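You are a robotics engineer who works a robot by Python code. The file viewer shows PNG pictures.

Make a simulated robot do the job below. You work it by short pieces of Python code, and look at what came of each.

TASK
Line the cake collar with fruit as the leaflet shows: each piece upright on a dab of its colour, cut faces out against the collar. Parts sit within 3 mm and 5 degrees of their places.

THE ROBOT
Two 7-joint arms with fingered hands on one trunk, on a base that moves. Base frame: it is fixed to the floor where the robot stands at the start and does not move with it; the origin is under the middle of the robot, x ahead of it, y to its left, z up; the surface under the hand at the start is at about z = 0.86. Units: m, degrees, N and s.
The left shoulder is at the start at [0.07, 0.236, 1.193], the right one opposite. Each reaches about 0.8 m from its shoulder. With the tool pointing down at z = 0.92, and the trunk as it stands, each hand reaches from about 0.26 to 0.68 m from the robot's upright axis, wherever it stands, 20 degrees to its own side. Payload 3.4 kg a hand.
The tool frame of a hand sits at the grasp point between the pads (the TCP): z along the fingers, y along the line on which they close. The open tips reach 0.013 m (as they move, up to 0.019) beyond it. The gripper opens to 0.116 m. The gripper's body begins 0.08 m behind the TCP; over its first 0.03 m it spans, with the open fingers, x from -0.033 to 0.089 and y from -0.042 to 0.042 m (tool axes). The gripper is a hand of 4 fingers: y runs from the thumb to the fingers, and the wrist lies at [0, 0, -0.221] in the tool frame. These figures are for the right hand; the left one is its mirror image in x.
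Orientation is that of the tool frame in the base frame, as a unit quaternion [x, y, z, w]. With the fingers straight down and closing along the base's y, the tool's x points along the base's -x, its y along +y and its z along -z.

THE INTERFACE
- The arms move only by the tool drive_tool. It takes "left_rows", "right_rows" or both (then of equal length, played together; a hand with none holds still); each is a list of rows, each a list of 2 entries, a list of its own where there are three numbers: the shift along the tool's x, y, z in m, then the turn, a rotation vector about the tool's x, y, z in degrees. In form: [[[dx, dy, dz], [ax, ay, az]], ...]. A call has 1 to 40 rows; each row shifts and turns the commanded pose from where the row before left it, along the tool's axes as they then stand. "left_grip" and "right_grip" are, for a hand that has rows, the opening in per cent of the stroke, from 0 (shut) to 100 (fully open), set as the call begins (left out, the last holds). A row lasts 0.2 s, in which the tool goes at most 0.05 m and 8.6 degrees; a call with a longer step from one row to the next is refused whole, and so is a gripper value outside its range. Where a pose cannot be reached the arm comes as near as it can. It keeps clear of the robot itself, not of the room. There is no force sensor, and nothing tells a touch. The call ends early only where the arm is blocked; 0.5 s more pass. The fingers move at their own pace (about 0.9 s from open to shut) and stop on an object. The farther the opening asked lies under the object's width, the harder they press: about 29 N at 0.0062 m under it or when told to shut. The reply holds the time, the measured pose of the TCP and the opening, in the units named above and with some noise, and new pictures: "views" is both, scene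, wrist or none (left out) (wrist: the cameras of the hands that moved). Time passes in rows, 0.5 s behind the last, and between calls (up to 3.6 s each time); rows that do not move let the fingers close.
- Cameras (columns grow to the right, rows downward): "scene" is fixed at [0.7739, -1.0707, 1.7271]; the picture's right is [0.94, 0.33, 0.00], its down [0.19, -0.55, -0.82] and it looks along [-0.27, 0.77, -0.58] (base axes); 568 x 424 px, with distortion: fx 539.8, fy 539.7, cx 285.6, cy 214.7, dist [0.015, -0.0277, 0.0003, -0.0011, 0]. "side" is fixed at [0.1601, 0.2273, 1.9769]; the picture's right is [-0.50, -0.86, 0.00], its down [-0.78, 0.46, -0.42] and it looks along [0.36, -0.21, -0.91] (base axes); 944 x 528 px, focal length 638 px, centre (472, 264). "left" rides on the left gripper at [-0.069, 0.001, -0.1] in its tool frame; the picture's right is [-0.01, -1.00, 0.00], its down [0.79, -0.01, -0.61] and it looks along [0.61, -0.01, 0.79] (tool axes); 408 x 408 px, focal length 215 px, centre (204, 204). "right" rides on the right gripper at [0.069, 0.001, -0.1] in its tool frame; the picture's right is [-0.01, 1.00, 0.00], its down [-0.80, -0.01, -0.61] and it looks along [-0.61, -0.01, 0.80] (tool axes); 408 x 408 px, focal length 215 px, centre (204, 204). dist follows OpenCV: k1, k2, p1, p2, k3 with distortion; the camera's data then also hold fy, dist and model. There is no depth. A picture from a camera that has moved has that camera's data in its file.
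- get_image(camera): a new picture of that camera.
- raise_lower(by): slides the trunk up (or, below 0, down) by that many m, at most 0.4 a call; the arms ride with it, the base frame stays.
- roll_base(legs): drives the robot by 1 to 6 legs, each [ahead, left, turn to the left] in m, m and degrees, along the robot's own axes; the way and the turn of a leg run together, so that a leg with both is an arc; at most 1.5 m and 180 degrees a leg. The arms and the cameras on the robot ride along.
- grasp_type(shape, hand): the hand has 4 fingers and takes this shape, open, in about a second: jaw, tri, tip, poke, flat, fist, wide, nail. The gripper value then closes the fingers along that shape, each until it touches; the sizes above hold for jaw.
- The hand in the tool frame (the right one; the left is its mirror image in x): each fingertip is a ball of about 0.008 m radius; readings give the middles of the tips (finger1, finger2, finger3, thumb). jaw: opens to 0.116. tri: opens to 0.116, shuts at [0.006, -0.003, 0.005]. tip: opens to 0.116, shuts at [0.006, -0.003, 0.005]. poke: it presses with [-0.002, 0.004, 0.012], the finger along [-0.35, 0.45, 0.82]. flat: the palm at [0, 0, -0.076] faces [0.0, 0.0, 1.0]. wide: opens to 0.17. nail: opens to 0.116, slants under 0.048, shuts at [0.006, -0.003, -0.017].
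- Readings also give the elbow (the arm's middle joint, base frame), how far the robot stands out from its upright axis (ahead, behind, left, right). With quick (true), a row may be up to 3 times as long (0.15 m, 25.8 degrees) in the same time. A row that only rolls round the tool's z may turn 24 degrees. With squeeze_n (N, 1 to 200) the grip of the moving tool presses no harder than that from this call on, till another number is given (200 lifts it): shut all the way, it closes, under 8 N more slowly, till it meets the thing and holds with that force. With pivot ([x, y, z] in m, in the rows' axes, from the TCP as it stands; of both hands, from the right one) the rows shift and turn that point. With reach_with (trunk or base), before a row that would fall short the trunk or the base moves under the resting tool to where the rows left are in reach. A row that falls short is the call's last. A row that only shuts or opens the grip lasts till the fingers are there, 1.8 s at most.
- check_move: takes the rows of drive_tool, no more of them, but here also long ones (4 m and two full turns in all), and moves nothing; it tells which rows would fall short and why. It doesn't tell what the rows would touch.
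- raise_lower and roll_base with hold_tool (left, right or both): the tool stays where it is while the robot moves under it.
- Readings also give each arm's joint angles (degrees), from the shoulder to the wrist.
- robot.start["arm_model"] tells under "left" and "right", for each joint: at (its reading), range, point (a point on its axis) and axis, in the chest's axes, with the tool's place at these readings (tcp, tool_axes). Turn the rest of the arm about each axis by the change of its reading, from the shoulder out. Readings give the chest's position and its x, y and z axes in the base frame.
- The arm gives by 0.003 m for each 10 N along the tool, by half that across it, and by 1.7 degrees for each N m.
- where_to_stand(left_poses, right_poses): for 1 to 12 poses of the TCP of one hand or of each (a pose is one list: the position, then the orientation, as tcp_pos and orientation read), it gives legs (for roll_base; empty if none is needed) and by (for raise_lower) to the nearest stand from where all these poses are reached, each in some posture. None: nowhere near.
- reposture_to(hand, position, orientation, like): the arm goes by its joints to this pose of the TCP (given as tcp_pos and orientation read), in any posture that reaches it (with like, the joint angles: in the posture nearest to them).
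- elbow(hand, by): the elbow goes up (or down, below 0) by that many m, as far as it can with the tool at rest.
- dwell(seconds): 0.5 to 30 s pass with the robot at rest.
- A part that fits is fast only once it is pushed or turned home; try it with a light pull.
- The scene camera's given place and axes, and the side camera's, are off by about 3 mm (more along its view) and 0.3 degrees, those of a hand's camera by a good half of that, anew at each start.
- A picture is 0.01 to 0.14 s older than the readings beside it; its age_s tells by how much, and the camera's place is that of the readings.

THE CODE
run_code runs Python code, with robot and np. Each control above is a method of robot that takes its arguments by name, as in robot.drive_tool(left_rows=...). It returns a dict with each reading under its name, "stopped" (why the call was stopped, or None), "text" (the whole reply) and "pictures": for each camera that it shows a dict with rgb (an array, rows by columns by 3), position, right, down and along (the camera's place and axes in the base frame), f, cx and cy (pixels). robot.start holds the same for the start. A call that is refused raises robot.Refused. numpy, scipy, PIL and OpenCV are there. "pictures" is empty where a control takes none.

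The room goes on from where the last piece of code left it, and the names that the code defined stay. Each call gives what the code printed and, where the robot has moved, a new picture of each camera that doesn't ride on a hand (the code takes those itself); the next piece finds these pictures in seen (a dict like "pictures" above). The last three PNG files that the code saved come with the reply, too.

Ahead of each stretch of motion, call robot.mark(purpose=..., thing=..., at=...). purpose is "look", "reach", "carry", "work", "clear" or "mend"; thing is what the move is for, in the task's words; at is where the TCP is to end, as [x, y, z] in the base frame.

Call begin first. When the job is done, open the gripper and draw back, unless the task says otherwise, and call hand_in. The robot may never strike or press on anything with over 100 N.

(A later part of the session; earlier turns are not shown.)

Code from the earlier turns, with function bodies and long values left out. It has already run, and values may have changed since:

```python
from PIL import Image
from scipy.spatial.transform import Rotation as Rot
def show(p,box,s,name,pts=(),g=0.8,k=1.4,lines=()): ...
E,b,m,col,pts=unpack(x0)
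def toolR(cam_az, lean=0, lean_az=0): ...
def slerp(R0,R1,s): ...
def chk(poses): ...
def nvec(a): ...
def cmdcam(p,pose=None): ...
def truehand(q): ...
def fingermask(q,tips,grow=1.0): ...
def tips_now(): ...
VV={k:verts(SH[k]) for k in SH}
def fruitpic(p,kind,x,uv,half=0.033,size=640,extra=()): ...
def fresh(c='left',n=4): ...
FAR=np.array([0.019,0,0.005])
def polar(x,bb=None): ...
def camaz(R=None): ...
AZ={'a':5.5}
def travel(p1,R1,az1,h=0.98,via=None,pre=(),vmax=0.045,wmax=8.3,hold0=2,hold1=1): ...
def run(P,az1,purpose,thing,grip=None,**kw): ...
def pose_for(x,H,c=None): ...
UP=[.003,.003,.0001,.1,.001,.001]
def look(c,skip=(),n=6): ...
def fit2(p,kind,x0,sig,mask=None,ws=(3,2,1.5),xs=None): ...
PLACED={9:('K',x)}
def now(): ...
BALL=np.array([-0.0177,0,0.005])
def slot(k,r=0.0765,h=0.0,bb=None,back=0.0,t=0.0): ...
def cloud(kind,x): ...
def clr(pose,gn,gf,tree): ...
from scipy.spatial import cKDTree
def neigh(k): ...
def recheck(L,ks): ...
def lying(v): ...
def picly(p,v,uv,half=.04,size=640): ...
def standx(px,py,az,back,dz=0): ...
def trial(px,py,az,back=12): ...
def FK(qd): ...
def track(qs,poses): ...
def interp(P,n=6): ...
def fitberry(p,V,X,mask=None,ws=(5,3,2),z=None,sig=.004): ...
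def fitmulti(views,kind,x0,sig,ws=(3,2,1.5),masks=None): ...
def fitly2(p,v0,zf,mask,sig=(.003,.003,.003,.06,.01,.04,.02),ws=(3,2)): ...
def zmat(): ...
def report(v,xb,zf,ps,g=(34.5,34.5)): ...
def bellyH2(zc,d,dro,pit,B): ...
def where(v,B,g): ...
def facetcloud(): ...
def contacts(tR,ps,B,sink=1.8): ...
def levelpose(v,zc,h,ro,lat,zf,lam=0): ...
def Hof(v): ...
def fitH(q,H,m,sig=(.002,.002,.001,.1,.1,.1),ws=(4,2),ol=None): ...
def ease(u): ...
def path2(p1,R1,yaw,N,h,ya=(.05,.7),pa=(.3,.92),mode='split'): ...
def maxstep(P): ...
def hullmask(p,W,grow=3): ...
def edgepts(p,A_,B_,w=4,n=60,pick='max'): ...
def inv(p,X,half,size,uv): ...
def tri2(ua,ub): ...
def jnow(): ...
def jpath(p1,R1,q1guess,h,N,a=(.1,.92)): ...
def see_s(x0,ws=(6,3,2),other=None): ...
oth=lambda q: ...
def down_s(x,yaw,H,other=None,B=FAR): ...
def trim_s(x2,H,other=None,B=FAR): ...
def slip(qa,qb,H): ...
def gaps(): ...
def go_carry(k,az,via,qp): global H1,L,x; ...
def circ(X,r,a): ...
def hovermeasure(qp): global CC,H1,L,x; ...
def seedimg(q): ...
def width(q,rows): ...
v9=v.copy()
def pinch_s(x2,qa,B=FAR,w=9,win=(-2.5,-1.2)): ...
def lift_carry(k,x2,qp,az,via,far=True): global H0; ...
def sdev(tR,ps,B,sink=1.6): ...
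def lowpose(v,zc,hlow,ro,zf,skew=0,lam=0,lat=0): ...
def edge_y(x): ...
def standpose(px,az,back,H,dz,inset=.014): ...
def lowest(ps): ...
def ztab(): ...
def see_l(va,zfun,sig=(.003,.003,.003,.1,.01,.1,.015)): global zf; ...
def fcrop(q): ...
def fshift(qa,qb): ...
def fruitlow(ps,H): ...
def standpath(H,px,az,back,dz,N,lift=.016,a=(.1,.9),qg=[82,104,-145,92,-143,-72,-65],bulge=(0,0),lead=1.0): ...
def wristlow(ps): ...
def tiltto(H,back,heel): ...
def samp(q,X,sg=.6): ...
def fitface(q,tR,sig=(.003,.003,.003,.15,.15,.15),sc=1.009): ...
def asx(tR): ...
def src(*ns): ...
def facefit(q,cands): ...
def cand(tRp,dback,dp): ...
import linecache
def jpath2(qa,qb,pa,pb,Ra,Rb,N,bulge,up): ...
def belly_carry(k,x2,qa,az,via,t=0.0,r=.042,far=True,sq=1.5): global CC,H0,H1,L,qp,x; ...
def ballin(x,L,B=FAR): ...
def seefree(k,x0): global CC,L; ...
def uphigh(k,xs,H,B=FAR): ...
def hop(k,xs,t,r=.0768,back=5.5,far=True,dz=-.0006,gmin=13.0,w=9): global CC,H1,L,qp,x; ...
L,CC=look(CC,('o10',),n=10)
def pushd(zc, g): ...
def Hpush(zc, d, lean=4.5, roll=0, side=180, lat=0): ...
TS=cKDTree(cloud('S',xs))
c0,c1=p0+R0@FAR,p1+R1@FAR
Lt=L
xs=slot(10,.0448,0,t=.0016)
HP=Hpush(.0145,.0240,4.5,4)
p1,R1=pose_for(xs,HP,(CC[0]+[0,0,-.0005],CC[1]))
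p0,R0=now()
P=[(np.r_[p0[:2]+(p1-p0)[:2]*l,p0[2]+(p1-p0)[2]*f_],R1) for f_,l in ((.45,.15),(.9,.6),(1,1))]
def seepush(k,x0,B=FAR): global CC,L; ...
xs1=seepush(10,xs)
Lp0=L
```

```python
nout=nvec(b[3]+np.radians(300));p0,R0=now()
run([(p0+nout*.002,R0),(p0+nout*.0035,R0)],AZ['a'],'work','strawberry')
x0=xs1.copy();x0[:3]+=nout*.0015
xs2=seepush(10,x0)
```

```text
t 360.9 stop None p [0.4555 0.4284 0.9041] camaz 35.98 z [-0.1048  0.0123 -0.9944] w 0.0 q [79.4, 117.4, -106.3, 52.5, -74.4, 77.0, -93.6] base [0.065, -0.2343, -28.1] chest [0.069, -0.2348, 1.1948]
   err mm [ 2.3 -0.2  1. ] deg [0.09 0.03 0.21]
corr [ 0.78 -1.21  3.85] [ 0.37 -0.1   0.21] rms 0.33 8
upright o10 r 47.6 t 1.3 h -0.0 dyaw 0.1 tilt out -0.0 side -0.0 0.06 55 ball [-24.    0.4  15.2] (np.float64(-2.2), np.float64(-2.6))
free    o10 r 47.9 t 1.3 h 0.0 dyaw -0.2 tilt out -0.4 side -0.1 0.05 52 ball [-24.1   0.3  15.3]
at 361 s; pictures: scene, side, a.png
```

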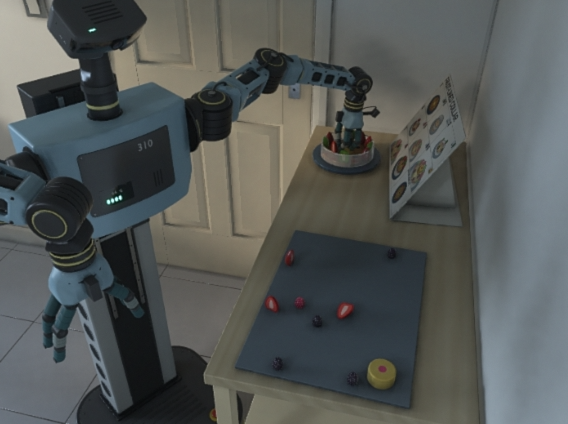

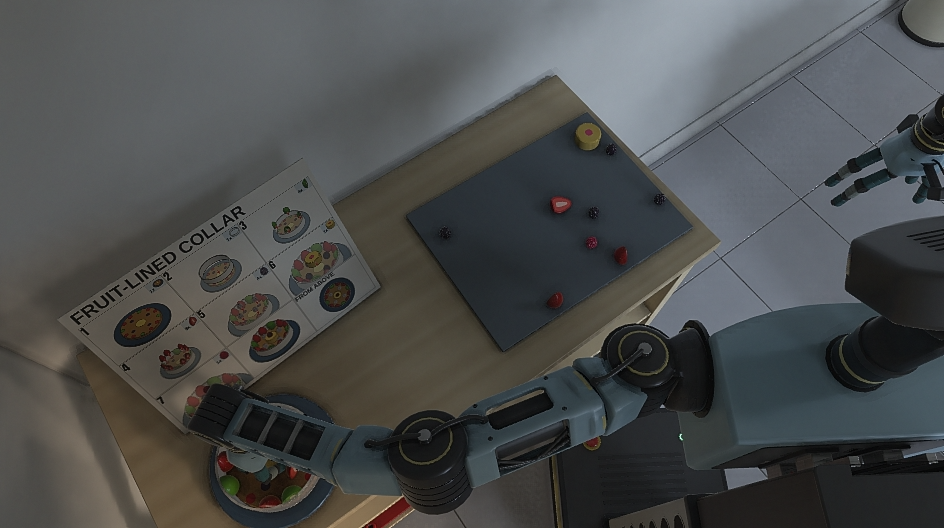

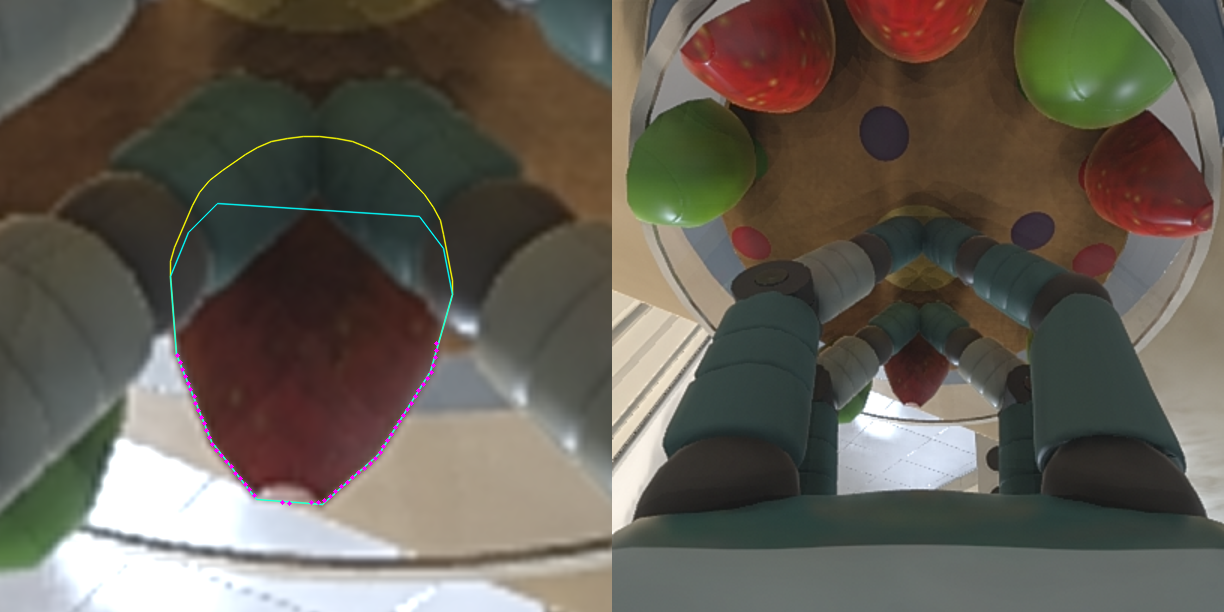

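```python
p0,R0=now()
run([(p0+nout*.0012,R0),(p0+nout*.0024,R0)],AZ['a'],'work','strawberry')
x0=xs2.copy();x0[:3]+=nout*.0024
xs3=seepush(10,x0)
```

```text
t 361.8 stop None p [0.4521 0.4274 0.9039] camaz 35.98 z [-0.1048  0.0123 -0.9944] w 0.0 q [80.1, 118.4, -105.5, 53.6, -75.7, 77.7, -93.3] base [0.065, -0.2343, -28.1] chest [0.0701, -0.2342, 1.1905]
   err mm [0.8 0.2 0.8] deg [0.09 0.03 0.21]
corr [ 0.15 -0.64  2.89] [ 0.43 -0.13  0.18] rms 0.27 8
upright o10 r 50.2 t 0.9 h -0.0 dyaw -0.1 tilt out -0.0 side -0.0 0.08 59 ball [-24.   -0.1  14.2] (np.float64(-2.2), np.float64(-2.6))
free    o10 r 50.3 t 0.9 h -0.0 dyaw -0.3 tilt out -0.2 side -0.1 0.08 58 ball [-24.   -0.2  14.3]
at 362 s; pictures: scene, side, a.png
```

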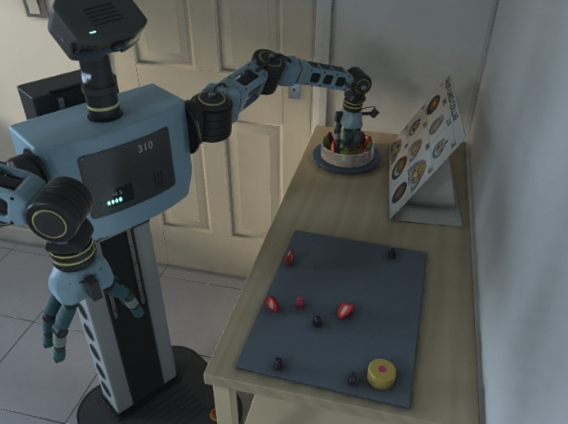

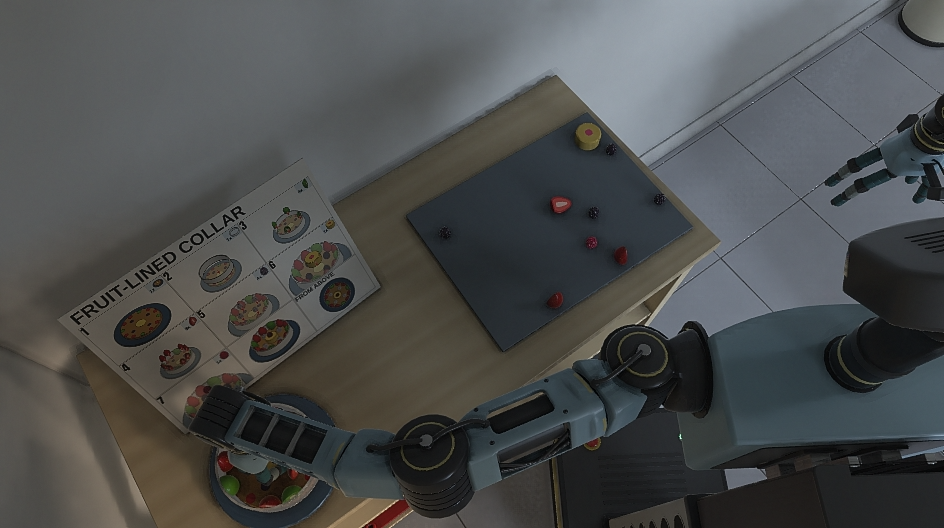

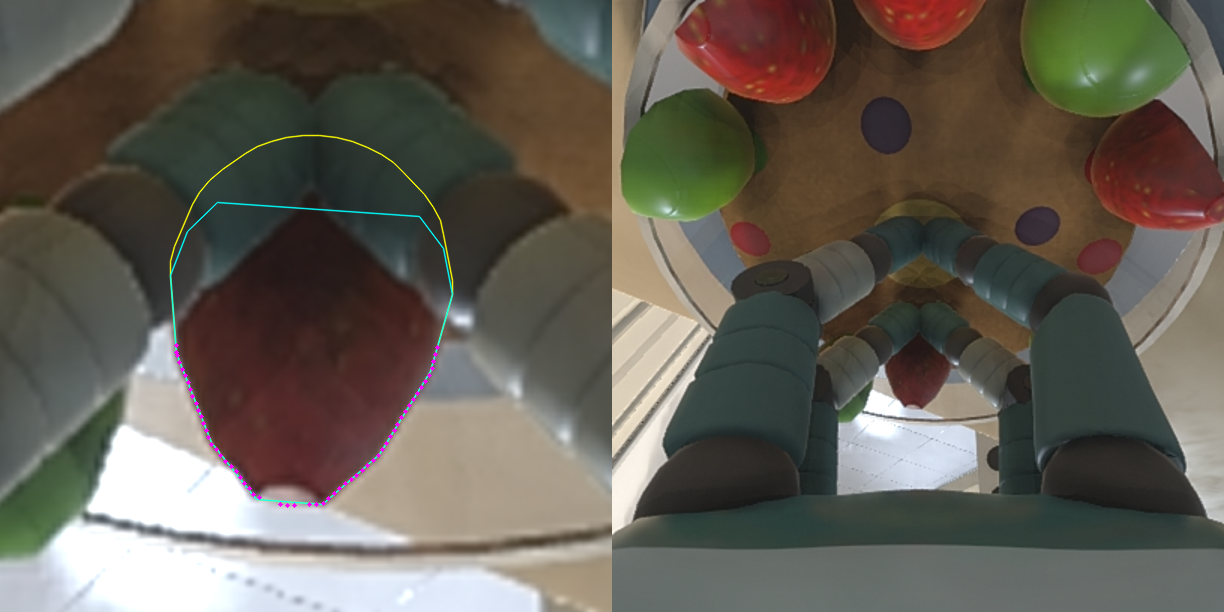

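```python
def pushto(k,x,r,t,steps,dz=0.0):
    a=b[3]+np.radians(30*k);n_=nvec(a);t_=np.array([-n_[1],n_[0],0]);d=np.r_[b[:3]]+r*n_+t*t_-x[:3];d[2]=dz;p0,R0=now();print('push',(d*1000).round(1))
    run([(p0+d*s,R0) for s in steps],AZ['a'],'work','strawberry');x0=x.copy();x0[:2]+=d[:2];return x0
x0=pushto(10,xs3,.0730,.0004,(.13,.36,.62,.86,1))
xs4=seepush(10,x0)
```

```text
push [-18.9 -12.8   0. ]
t 363.2 stop None p [0.4332 0.4139 0.9039] camaz 35.98 z [-0.1048  0.0123 -0.9944] w 0.0 q [77.9, 124.4, -104.2, 63.2, -76.6, 76.1, -89.9] base [0.065, -0.2343, -28.1] chest [0.0698, -0.2342, 1.1905]
   err mm [ 0.8 -0.5  0.8] deg [0.09 0.03 0.21]
corr [ 0.98 -0.63  3.51] [ 0.38 -0.11  0.18] rms 0.23 9
upright o10 r 72.0 t 0.5 h -0.0 dyaw -0.9 tilt out -0.0 side 0.0 0.08 55 ball [-23.7  -0.   14.8] (np.float64(-2.2), np.float64(-2.6))
free    o10 r 72.3 t 0.4 h 0.0 dyaw -1.4 tilt out -0.4 side 0.0 0.1 54 ball [-23.8  -0.2  15. ]
at 363 s; pictures: scene, side, a.png
```

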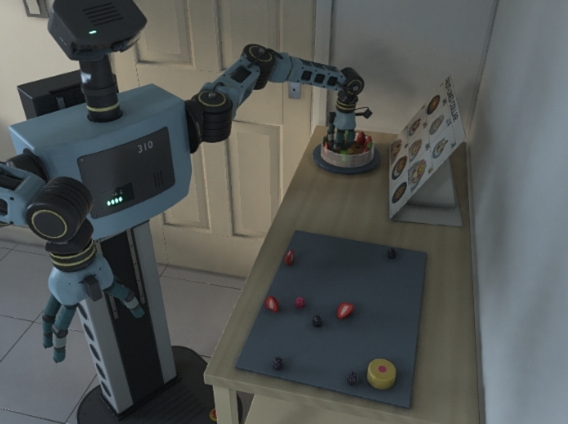

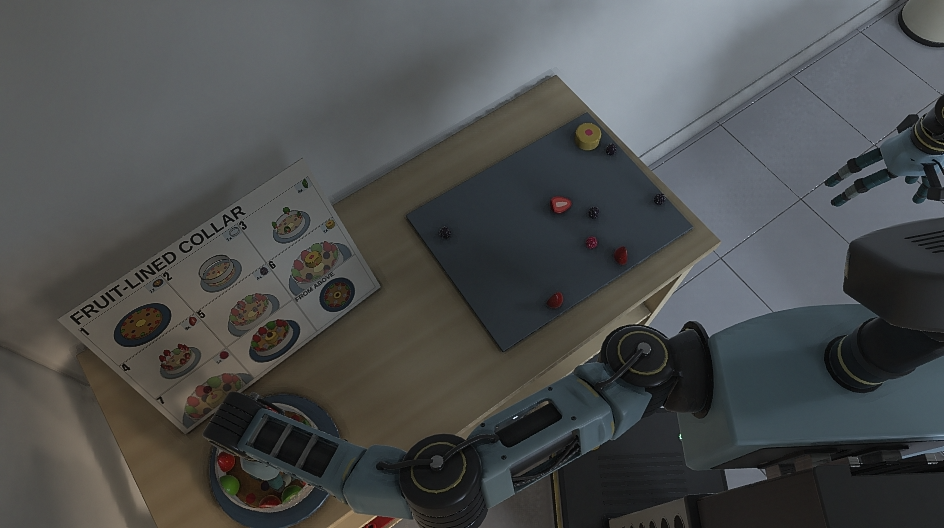

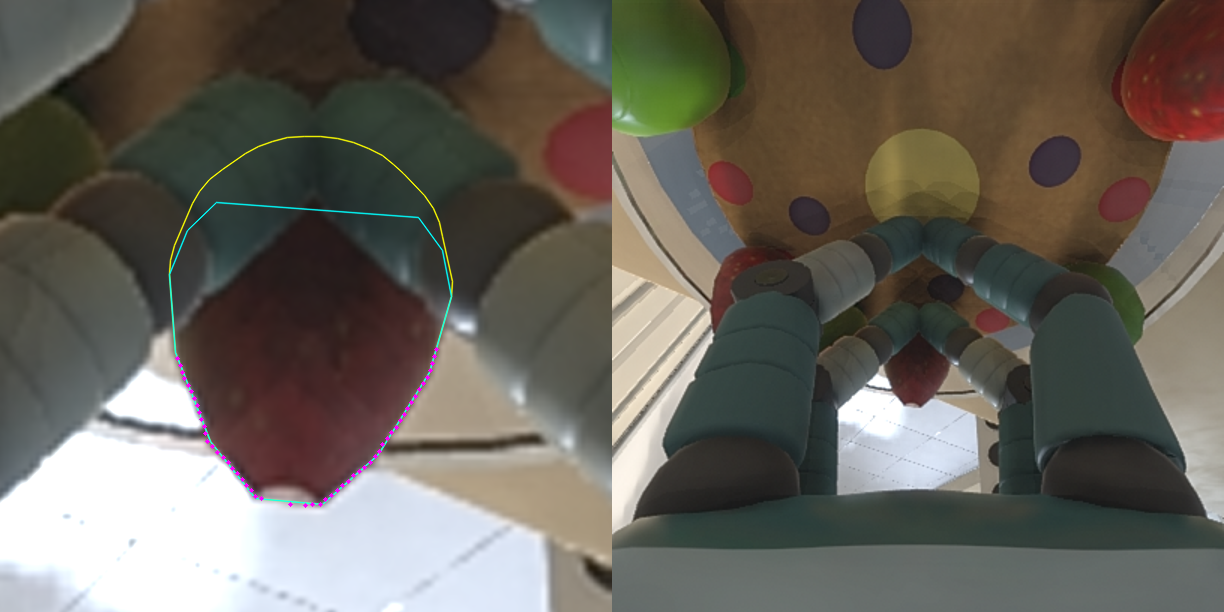

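```python
x0=pushto(10,xs4,.0775,.0002,(.45,.8,1))
xs5=seepush(10,x0)
```

```text
push [-4.6 -3.   0. ]
t 364.1 stop None p [0.429  0.4117 0.9041] camaz 35.98 z [-0.1048  0.0123 -0.9944] w 0.0 q [77.6, 125.7, -104.3, 65.1, -76.7, 75.6, -89.4] base [0.065, -0.2343, -28.1] chest [0.0699, -0.2342, 1.1905]
   err mm [1.2 0.3 1. ] deg [0.09 0.03 0.21]
corr [ 0.54 -0.2   2.74] [ 0.42 -0.12  0.18] rms 0.24 9
upright o10 r 77.5 t -0.1 h 0.0 dyaw -1.6 tilt out -0.0 side -0.0 0.08 57 ball [-23.5  -0.7  14. ] (np.float64(-2.2), np.float64(-2.6))
free    o10 r 77.7 t -0.0 h 0.0 dyaw -2.0 tilt out -0.3 side -0.1 0.1 56 ball [-23.6  -0.8  14.1]
at 364 s; pictures: scene, side, a.png
```

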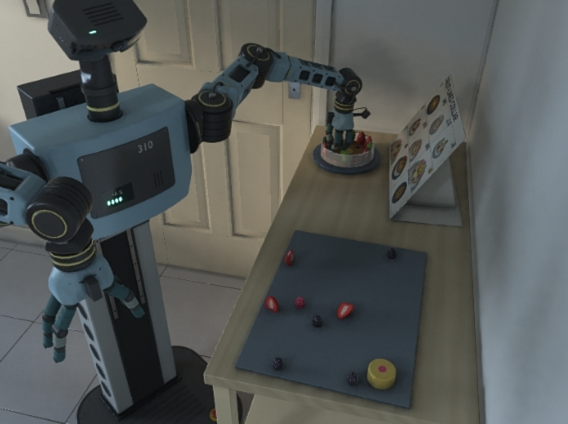

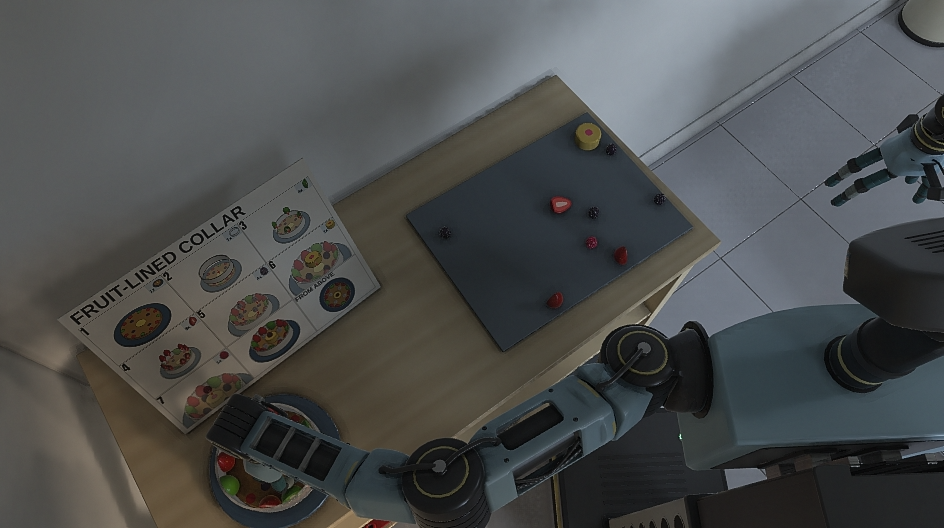

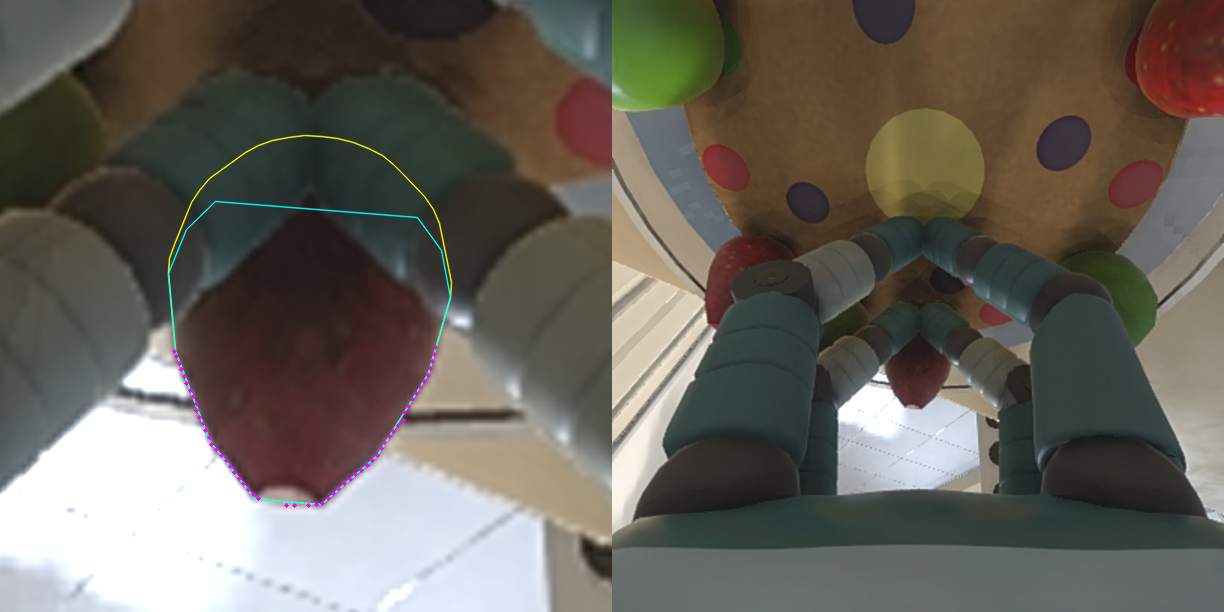

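```python
x_=xs5.copy();x_[:3]-=nout*.0007;PLACED[10]=('S',x_)
for Lq in (Lt,Lp0):
    m=fingermask(Lq,tips_now(),1);print('cam',polar(np.r_[Lq['position'],0,0,0])[:30])
    for k in (2,3,4,5,6):
        kind,xp=PLACED[k];xx,rms,uv=fit2(Lq,kind,xp,UP,m,ws=(3,2,1.5));print('  ',kind,polar(xx),'rms %.2f n %d'%(rms,len(uv)))
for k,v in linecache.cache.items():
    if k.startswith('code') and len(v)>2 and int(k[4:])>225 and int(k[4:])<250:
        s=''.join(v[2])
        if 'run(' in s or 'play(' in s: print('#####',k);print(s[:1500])
```

```text
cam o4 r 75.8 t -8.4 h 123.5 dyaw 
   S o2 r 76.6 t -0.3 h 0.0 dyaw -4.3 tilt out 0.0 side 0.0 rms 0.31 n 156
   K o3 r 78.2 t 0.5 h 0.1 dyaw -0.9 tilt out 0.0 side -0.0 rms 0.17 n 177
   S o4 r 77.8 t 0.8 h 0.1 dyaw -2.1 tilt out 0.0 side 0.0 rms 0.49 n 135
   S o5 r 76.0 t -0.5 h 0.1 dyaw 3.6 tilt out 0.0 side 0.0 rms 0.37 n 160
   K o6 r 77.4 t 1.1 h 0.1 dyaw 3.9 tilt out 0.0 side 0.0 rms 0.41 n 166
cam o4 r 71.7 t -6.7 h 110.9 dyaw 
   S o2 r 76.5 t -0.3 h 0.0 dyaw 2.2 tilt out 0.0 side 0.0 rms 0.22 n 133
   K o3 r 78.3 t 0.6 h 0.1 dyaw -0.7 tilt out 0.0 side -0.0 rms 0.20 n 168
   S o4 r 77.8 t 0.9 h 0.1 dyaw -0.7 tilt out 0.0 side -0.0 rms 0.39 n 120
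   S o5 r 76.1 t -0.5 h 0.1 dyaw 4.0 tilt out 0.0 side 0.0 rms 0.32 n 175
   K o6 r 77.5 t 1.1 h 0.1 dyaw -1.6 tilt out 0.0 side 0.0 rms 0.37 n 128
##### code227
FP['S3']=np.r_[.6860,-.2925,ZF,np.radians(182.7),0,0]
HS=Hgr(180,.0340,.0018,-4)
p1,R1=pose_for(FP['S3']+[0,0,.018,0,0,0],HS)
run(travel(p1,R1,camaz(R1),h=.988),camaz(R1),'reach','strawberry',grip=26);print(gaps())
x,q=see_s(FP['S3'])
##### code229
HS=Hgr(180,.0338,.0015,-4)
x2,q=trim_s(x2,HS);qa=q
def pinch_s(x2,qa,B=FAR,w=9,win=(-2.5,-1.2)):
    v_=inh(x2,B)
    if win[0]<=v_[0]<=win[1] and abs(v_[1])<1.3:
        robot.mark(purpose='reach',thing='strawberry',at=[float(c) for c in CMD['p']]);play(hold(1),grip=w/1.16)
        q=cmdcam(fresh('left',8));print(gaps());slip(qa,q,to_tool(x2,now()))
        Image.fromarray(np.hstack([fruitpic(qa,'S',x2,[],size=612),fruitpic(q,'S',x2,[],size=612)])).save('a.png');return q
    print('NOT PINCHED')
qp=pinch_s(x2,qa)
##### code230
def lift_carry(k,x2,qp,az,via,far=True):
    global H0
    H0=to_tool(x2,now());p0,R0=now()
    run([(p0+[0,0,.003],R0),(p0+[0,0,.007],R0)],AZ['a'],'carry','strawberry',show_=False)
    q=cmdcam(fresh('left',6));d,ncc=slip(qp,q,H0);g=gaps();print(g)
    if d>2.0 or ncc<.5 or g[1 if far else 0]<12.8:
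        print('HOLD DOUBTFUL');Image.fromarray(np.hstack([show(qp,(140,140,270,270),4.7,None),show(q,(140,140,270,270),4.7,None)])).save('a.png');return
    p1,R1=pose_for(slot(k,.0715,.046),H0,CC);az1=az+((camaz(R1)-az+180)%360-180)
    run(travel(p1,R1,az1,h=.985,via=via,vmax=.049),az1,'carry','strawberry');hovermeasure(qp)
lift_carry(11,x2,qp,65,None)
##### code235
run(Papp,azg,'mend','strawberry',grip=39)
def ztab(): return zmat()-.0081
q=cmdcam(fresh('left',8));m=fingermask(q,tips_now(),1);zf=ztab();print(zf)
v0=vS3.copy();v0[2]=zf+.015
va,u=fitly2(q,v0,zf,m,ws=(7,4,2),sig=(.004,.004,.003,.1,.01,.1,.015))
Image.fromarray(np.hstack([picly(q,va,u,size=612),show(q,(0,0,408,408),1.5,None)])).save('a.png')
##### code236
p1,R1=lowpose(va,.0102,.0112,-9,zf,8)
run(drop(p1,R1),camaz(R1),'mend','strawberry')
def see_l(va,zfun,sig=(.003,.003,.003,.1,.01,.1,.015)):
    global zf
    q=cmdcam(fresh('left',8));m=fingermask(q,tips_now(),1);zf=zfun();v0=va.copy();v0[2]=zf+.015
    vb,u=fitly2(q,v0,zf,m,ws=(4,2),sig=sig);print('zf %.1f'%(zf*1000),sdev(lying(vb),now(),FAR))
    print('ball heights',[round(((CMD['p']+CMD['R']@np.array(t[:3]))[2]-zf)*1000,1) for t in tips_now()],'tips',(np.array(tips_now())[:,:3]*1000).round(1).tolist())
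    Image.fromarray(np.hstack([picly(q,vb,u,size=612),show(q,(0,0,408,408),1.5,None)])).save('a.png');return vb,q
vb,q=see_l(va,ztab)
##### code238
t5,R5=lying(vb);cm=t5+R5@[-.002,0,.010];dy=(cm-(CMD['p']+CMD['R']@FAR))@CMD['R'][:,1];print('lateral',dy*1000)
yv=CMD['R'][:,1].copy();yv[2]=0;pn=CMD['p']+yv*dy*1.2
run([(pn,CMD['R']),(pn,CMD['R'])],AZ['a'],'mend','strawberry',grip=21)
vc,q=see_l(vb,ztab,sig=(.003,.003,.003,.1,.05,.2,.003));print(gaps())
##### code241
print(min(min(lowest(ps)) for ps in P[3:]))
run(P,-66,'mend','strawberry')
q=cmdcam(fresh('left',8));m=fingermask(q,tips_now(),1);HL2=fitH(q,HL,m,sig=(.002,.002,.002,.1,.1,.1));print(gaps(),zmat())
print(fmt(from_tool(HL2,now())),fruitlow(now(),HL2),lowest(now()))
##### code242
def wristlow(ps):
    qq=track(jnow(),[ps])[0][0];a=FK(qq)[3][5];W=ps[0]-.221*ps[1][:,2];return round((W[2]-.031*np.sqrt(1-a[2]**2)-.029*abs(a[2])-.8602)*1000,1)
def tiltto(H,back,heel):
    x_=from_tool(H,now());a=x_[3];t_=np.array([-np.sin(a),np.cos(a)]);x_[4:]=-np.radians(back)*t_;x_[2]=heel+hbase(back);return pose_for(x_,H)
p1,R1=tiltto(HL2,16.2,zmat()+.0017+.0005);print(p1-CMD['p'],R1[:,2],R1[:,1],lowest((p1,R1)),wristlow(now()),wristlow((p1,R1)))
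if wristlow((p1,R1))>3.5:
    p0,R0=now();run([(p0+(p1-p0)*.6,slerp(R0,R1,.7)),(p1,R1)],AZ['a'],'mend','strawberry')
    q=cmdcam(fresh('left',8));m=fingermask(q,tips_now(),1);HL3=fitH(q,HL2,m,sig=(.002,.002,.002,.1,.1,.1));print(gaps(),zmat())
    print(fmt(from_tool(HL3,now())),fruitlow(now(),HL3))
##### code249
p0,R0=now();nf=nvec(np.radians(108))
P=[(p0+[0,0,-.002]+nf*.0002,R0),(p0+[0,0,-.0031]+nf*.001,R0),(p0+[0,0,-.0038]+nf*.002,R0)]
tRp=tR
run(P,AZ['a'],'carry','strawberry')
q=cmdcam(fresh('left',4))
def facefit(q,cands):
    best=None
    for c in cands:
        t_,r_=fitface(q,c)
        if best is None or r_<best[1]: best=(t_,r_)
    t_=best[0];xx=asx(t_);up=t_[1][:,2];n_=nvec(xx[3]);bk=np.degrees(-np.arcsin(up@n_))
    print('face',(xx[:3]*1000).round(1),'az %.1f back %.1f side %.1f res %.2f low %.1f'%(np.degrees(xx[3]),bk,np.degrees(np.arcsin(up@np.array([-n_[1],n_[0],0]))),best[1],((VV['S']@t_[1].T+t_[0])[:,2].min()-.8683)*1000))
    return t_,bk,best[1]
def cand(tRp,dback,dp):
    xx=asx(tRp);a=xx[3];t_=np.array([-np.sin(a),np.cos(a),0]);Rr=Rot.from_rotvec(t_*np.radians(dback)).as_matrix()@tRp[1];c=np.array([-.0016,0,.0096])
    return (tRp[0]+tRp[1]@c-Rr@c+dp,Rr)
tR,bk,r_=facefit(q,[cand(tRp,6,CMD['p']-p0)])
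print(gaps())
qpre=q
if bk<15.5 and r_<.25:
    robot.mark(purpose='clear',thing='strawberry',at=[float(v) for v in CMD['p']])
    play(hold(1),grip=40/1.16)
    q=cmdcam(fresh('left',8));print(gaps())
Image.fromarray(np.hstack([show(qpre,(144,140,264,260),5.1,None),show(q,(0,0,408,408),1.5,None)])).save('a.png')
at 364 s; pictures: none, as the robot has not moved
```

```python
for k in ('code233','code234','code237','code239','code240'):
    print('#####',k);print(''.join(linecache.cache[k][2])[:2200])
print(v9, np.degrees(v9[3:6]))
m=fingermask(Lp0,tips_now(),1);kind,xp=PLACED[5];xx,rms,uv=fit2(Lp0,kind,xp,UP,m,ws=(3,2,1.5));a1=fruitpic(Lp0,'S',xx,uv,size=612)
xx,rms,uv=fit2(Lt,kind,xp,UP,m,ws=(3,2,1.5));a2=fruitpic(Lt,'S',xx,uv,size=612)
Image.fromarray(np.hstack([a1,a2])).save('a.png')
```

```text
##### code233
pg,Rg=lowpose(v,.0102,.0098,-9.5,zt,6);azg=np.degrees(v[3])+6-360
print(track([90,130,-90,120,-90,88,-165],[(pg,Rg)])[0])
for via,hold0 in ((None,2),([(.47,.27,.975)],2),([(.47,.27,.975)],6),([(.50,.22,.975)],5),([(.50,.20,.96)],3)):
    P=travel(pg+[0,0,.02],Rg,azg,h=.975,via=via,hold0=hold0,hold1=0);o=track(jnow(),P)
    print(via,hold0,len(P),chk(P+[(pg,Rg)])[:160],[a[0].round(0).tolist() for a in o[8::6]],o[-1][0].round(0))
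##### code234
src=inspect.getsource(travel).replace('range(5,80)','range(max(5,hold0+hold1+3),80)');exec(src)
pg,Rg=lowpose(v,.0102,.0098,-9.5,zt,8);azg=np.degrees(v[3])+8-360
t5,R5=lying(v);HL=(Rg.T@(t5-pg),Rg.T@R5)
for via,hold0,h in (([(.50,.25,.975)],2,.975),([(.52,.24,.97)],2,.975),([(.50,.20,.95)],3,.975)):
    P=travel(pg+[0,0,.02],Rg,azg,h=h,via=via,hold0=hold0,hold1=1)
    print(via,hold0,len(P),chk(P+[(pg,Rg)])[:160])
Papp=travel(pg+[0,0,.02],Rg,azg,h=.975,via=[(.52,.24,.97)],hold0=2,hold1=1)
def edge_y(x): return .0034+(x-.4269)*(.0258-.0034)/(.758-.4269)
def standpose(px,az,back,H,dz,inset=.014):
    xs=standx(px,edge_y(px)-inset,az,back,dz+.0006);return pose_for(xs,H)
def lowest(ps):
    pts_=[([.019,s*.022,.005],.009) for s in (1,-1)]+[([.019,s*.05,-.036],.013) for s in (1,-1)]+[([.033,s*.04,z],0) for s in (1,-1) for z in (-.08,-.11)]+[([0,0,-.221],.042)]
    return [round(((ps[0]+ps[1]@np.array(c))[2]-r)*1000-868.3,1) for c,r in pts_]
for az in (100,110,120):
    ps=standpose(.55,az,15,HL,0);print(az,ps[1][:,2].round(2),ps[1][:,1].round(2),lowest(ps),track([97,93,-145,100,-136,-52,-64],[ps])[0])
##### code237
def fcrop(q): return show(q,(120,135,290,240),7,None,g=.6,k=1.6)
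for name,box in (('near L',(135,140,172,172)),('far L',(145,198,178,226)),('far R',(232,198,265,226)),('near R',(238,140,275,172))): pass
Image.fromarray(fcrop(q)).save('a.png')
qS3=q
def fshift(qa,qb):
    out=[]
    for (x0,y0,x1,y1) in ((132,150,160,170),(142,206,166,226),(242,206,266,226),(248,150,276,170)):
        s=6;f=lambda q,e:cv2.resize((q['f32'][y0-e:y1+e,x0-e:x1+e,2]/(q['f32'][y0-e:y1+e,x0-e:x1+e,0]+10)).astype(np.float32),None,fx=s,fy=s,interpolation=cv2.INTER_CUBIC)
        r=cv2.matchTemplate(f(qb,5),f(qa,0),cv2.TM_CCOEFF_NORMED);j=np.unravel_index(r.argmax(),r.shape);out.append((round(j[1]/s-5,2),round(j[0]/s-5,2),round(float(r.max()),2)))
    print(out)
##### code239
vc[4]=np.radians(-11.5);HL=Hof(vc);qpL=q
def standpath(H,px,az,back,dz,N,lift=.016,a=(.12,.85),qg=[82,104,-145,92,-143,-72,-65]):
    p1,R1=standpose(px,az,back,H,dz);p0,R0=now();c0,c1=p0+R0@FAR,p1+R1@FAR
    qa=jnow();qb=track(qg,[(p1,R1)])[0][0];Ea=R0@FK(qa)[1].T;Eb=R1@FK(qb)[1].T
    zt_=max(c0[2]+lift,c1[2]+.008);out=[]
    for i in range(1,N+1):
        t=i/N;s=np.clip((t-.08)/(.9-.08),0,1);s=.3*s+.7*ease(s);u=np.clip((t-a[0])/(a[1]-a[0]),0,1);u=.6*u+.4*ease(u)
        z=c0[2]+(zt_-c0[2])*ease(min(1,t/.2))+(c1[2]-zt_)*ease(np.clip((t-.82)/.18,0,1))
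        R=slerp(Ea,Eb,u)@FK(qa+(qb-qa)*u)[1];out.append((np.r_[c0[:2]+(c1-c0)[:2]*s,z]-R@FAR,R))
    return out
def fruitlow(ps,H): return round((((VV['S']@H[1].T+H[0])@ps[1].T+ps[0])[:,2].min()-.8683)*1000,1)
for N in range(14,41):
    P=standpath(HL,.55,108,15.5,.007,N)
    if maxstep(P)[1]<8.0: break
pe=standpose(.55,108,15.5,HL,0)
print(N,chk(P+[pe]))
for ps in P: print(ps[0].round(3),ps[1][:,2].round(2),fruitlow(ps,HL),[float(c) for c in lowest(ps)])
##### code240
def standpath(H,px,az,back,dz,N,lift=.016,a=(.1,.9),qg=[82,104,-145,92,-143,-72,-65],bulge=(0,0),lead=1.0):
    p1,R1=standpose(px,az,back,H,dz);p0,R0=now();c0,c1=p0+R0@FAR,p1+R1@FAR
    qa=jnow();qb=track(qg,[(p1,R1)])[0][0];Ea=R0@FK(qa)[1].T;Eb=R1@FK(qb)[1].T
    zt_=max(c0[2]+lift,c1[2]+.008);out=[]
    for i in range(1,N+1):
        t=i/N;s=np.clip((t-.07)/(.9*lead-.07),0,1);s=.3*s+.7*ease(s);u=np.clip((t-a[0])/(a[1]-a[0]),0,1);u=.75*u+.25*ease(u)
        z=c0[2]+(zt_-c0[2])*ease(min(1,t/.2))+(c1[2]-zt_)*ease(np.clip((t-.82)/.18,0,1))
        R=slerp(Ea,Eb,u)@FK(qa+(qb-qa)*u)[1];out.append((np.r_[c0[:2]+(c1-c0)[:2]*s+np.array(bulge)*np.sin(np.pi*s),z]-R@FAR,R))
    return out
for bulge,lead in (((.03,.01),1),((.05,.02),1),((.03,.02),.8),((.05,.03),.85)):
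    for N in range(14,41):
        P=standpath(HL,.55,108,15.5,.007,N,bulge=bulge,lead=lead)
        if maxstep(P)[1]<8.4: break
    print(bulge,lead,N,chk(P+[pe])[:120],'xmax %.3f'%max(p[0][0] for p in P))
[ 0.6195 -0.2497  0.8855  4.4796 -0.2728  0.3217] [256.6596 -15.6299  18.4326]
at 364 s; pictures: a.png
```

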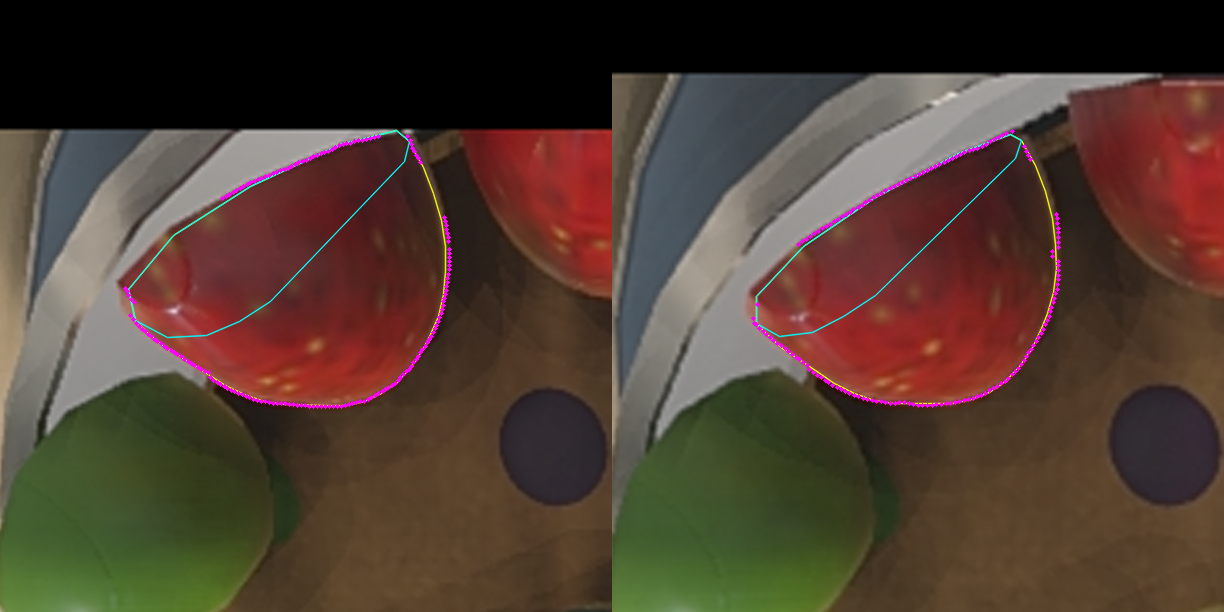

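```python
def backout(k,dr=.022,up=.040):
    n_=nvec(b[3]+np.radians(30*k));p0,R0=now()
    run([(p0-n_*.005+[0,0,.0005],R0),(p0-n_*dr*.65+[0,0,up*.25],R0),(p0-n_*dr*.92+[0,0,up*.7],R0),(p0-n_*dr+[0,0,up],R0)],AZ['a'],'clear','strawberry')
backout(10)
L,CC=look(CC,('o10',),n=8);recheck(L,list(PLACED))
Image.fromarray(show(L,(0,0,408,408),2.2,None)).save('a.png')
zf=.8683;v=v9.copy();v[4]=np.radians(-12.9);v[2]=zf+.0165
pg,Rg=lowpose(v,.0102,.0112,9,zf,-7);azg=np.degrees(v[3])-7-360;print(pg,azg,sdev(lying(v),(pg,Rg),FAR))
for via,hold0,h in ((None,1,.975),([(.56,.10,.975)],1,.975),([(.56,.05,.96)],1,.975)):
    P=travel(pg+[0,0,.025],Rg,azg,h=h,via=via,hold0=hold0,hold1=1)
    print(via,hold0,len(P),chk(P+[(pg,Rg)])[:160])
print(track(jnow(),P+[(pg,Rg)])[-1])
```

```text
t 365.4 stop None p [0.4464 0.425  0.9439] camaz 35.98 z [-0.1048  0.0123 -0.9944] w 0.0 q [74.0, 122.2, -96.7, 57.8, -76.0, 81.8, -92.3] base [0.065, -0.2343, -28.1] chest [0.07, -0.2342, 1.1905]
   err mm [0.7 0.8 0.8] deg [0.09 0.03 0.21]
corr [-0.   -0.39  3.05] [ 0.41 -0.12  0.16] rms 0.33 12
  check K o9 r 76.0 t -0.3 h 0.0 dyaw 0.6 tilt out 0.0 side -0.0 rms 0.16 n 20
  check K o6 r 77.2 t 0.9 h 0.1 dyaw -5.9 tilt out 0.0 side 0.0 rms 0.32 n 110
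  check K o0 r 75.9 t 1.0 h 0.0 dyaw 2.1 tilt out 0.0 side 0.0 rms 0.05 n 17
  check S o2 r 76.4 t -0.2 h 0.0 dyaw -2.1 tilt out 0.0 side -0.0 rms 0.29 n 104
  check S o8 r 75.3 t 0.0 h 0.0 dyaw -4.6 tilt out 0.0 side 0.0 rms 0.12 n 13
  check S o10 r 77.1 t -0.1 h 0.0 dyaw -1.5 tilt out 0.0 side 0.0 rms 0.23 n 32
[ 0.6137 -0.2608  0.8879] -110.34035490706242 [d 6.3 z 12.8 | under 7 tipward 4] [d 0.1 z 9.2 | under 9 tipward -4] gap 28.5
None 1 22 every row is in reach
[(0.56, 0.1, 0.975)] 1 22 every row is in reach
[(0.56, 0.05, 0.96)] 1 22 every row is in reach
(array([  68.1388,   53.7138,  -77.9774,  104.1484, -111.3761,   82.7768, -122.3118]), np.float64(0.0013022608955114902))
at 365 s; pictures: scene, side, a.png
```

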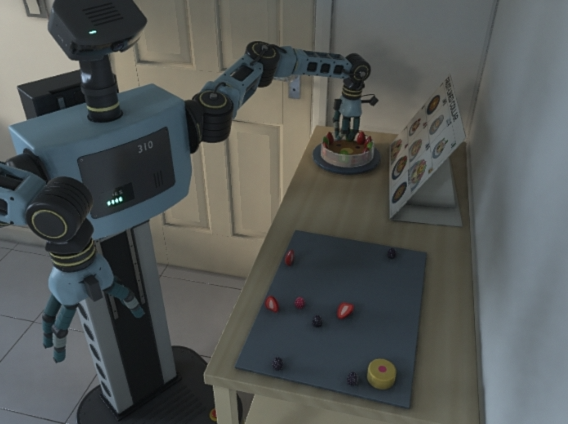

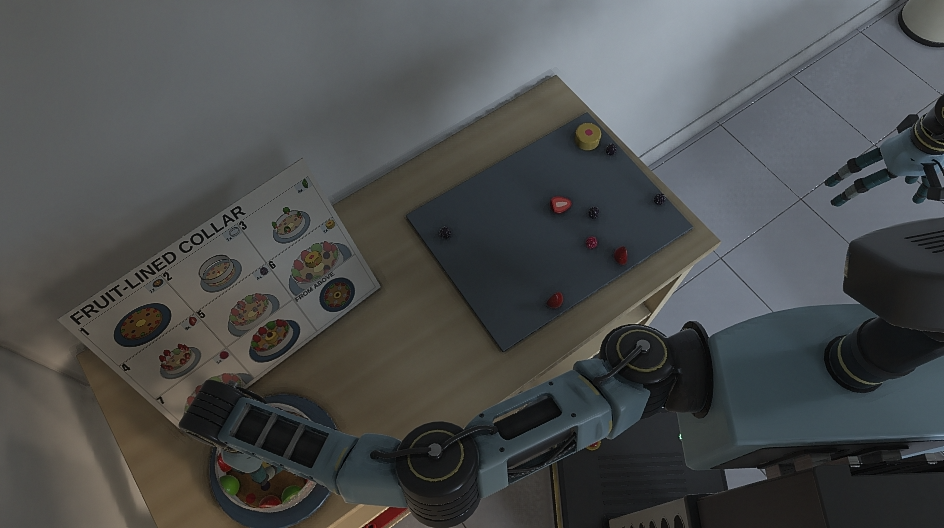

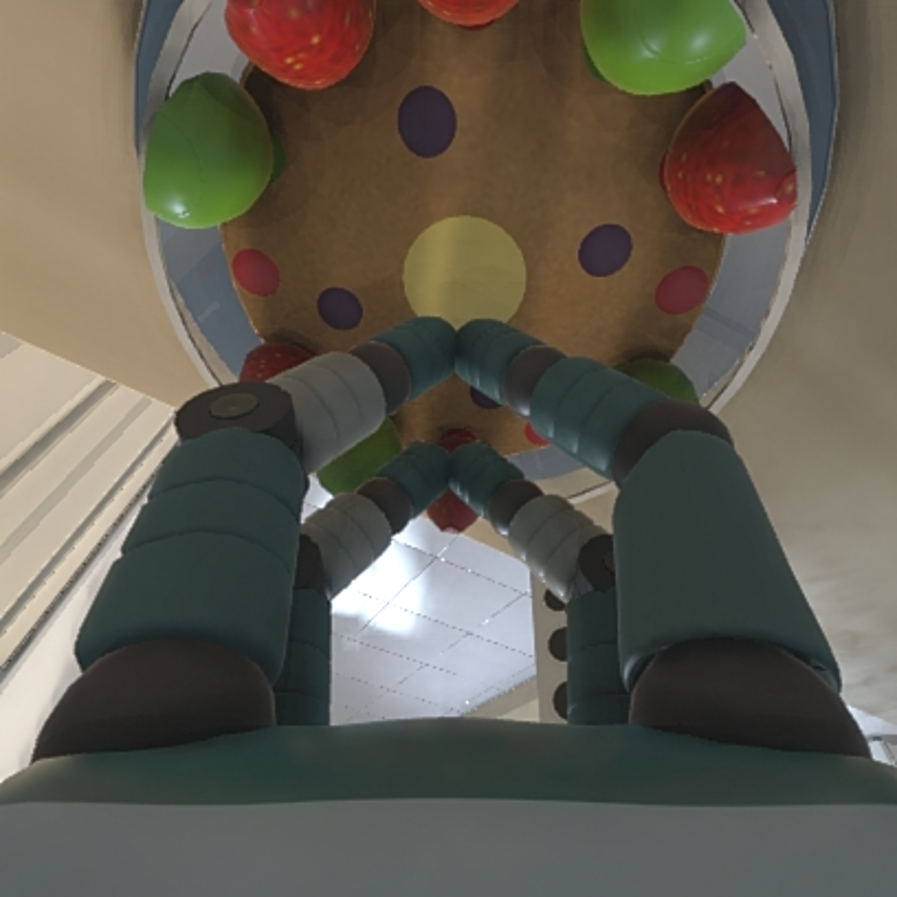

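```python
P=travel(pg+[0,0,.025],Rg,azg,h=.972,via=[(.55,.08,.965)],hold0=1,hold1=1,vmax=.049);print(len(P),[(p*1000).round(0).tolist() for p,_ in P[:7]])
run(P,azg,'mend','strawberry',grip=39,squeeze_n=3)
q=cmdcam(fresh('left',8));m=fingermask(q,tips_now(),1);zf=zmat();print(zf)
v0=v9.copy();v0[2]=zf+.0165
va,u=fitly2(q,v0,zf,m,ws=(7,4,2),sig=(.004,.004,.003,.1,.01,.1,.015))
tRl,r_=fitface(q,lying(va));print('face fit',(tRl[0]*1000).round(1),tRl[1].round(3),r_,'vs',(lying(va)[0]*1000).round(1),lying(va)[1].round(3),'low',((VV['S']@tRl[1].T+tRl[0])[:,2].min()-zf)*1000)
Image.fromarray(np.hstack([picly(q,va,u,size=612),show(q,(0,0,408,408),1.5,None)])).save('a.png')
```

```text
22 [[446.0, 424.0, 950.0], [449.0, 415.0, 965.0], [458.0, 383.0, 970.0], [470.0, 345.0, 970.0], [481.0, 306.0, 970.0], [493.0, 268.0, 969.0], [505.0, 229.0, 968.0]]
t 370.7 stop None p [ 0.615  -0.2613  0.9129] camaz -110.32 z [ 0.1503 -0.0485 -0.9874] w 0.0388 q [68.6, 54.4, -74.7, 106.2, -110.3, 86.5, -122.2] base [0.065, -0.2343, -28.1] chest [0.0702, -0.2379, 1.1918]
   err mm [ 1.3 -0.5  0. ] deg [ 0.34 -0.21  0.02]
0.8682799999338606
lying [ 620.5 -247.3  883.5] [257.2 -12.8  14.6] scale 1.023 med 0.14 245
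face fit [ 624.2 -231.3  887.6] [[-0.322 -0.921 -0.219]
 [-0.13   0.272 -0.954]
 [ 0.938 -0.278 -0.207]] 0.08466937785625925 vs [ 624.1 -231.1  887.3] [[-0.293 -0.931 -0.215]
 [-0.154  0.268 -0.951]
 [ 0.944 -0.246 -0.222]] low 0.879120954133672
at 371 s; pictures: scene, side, a.png
```

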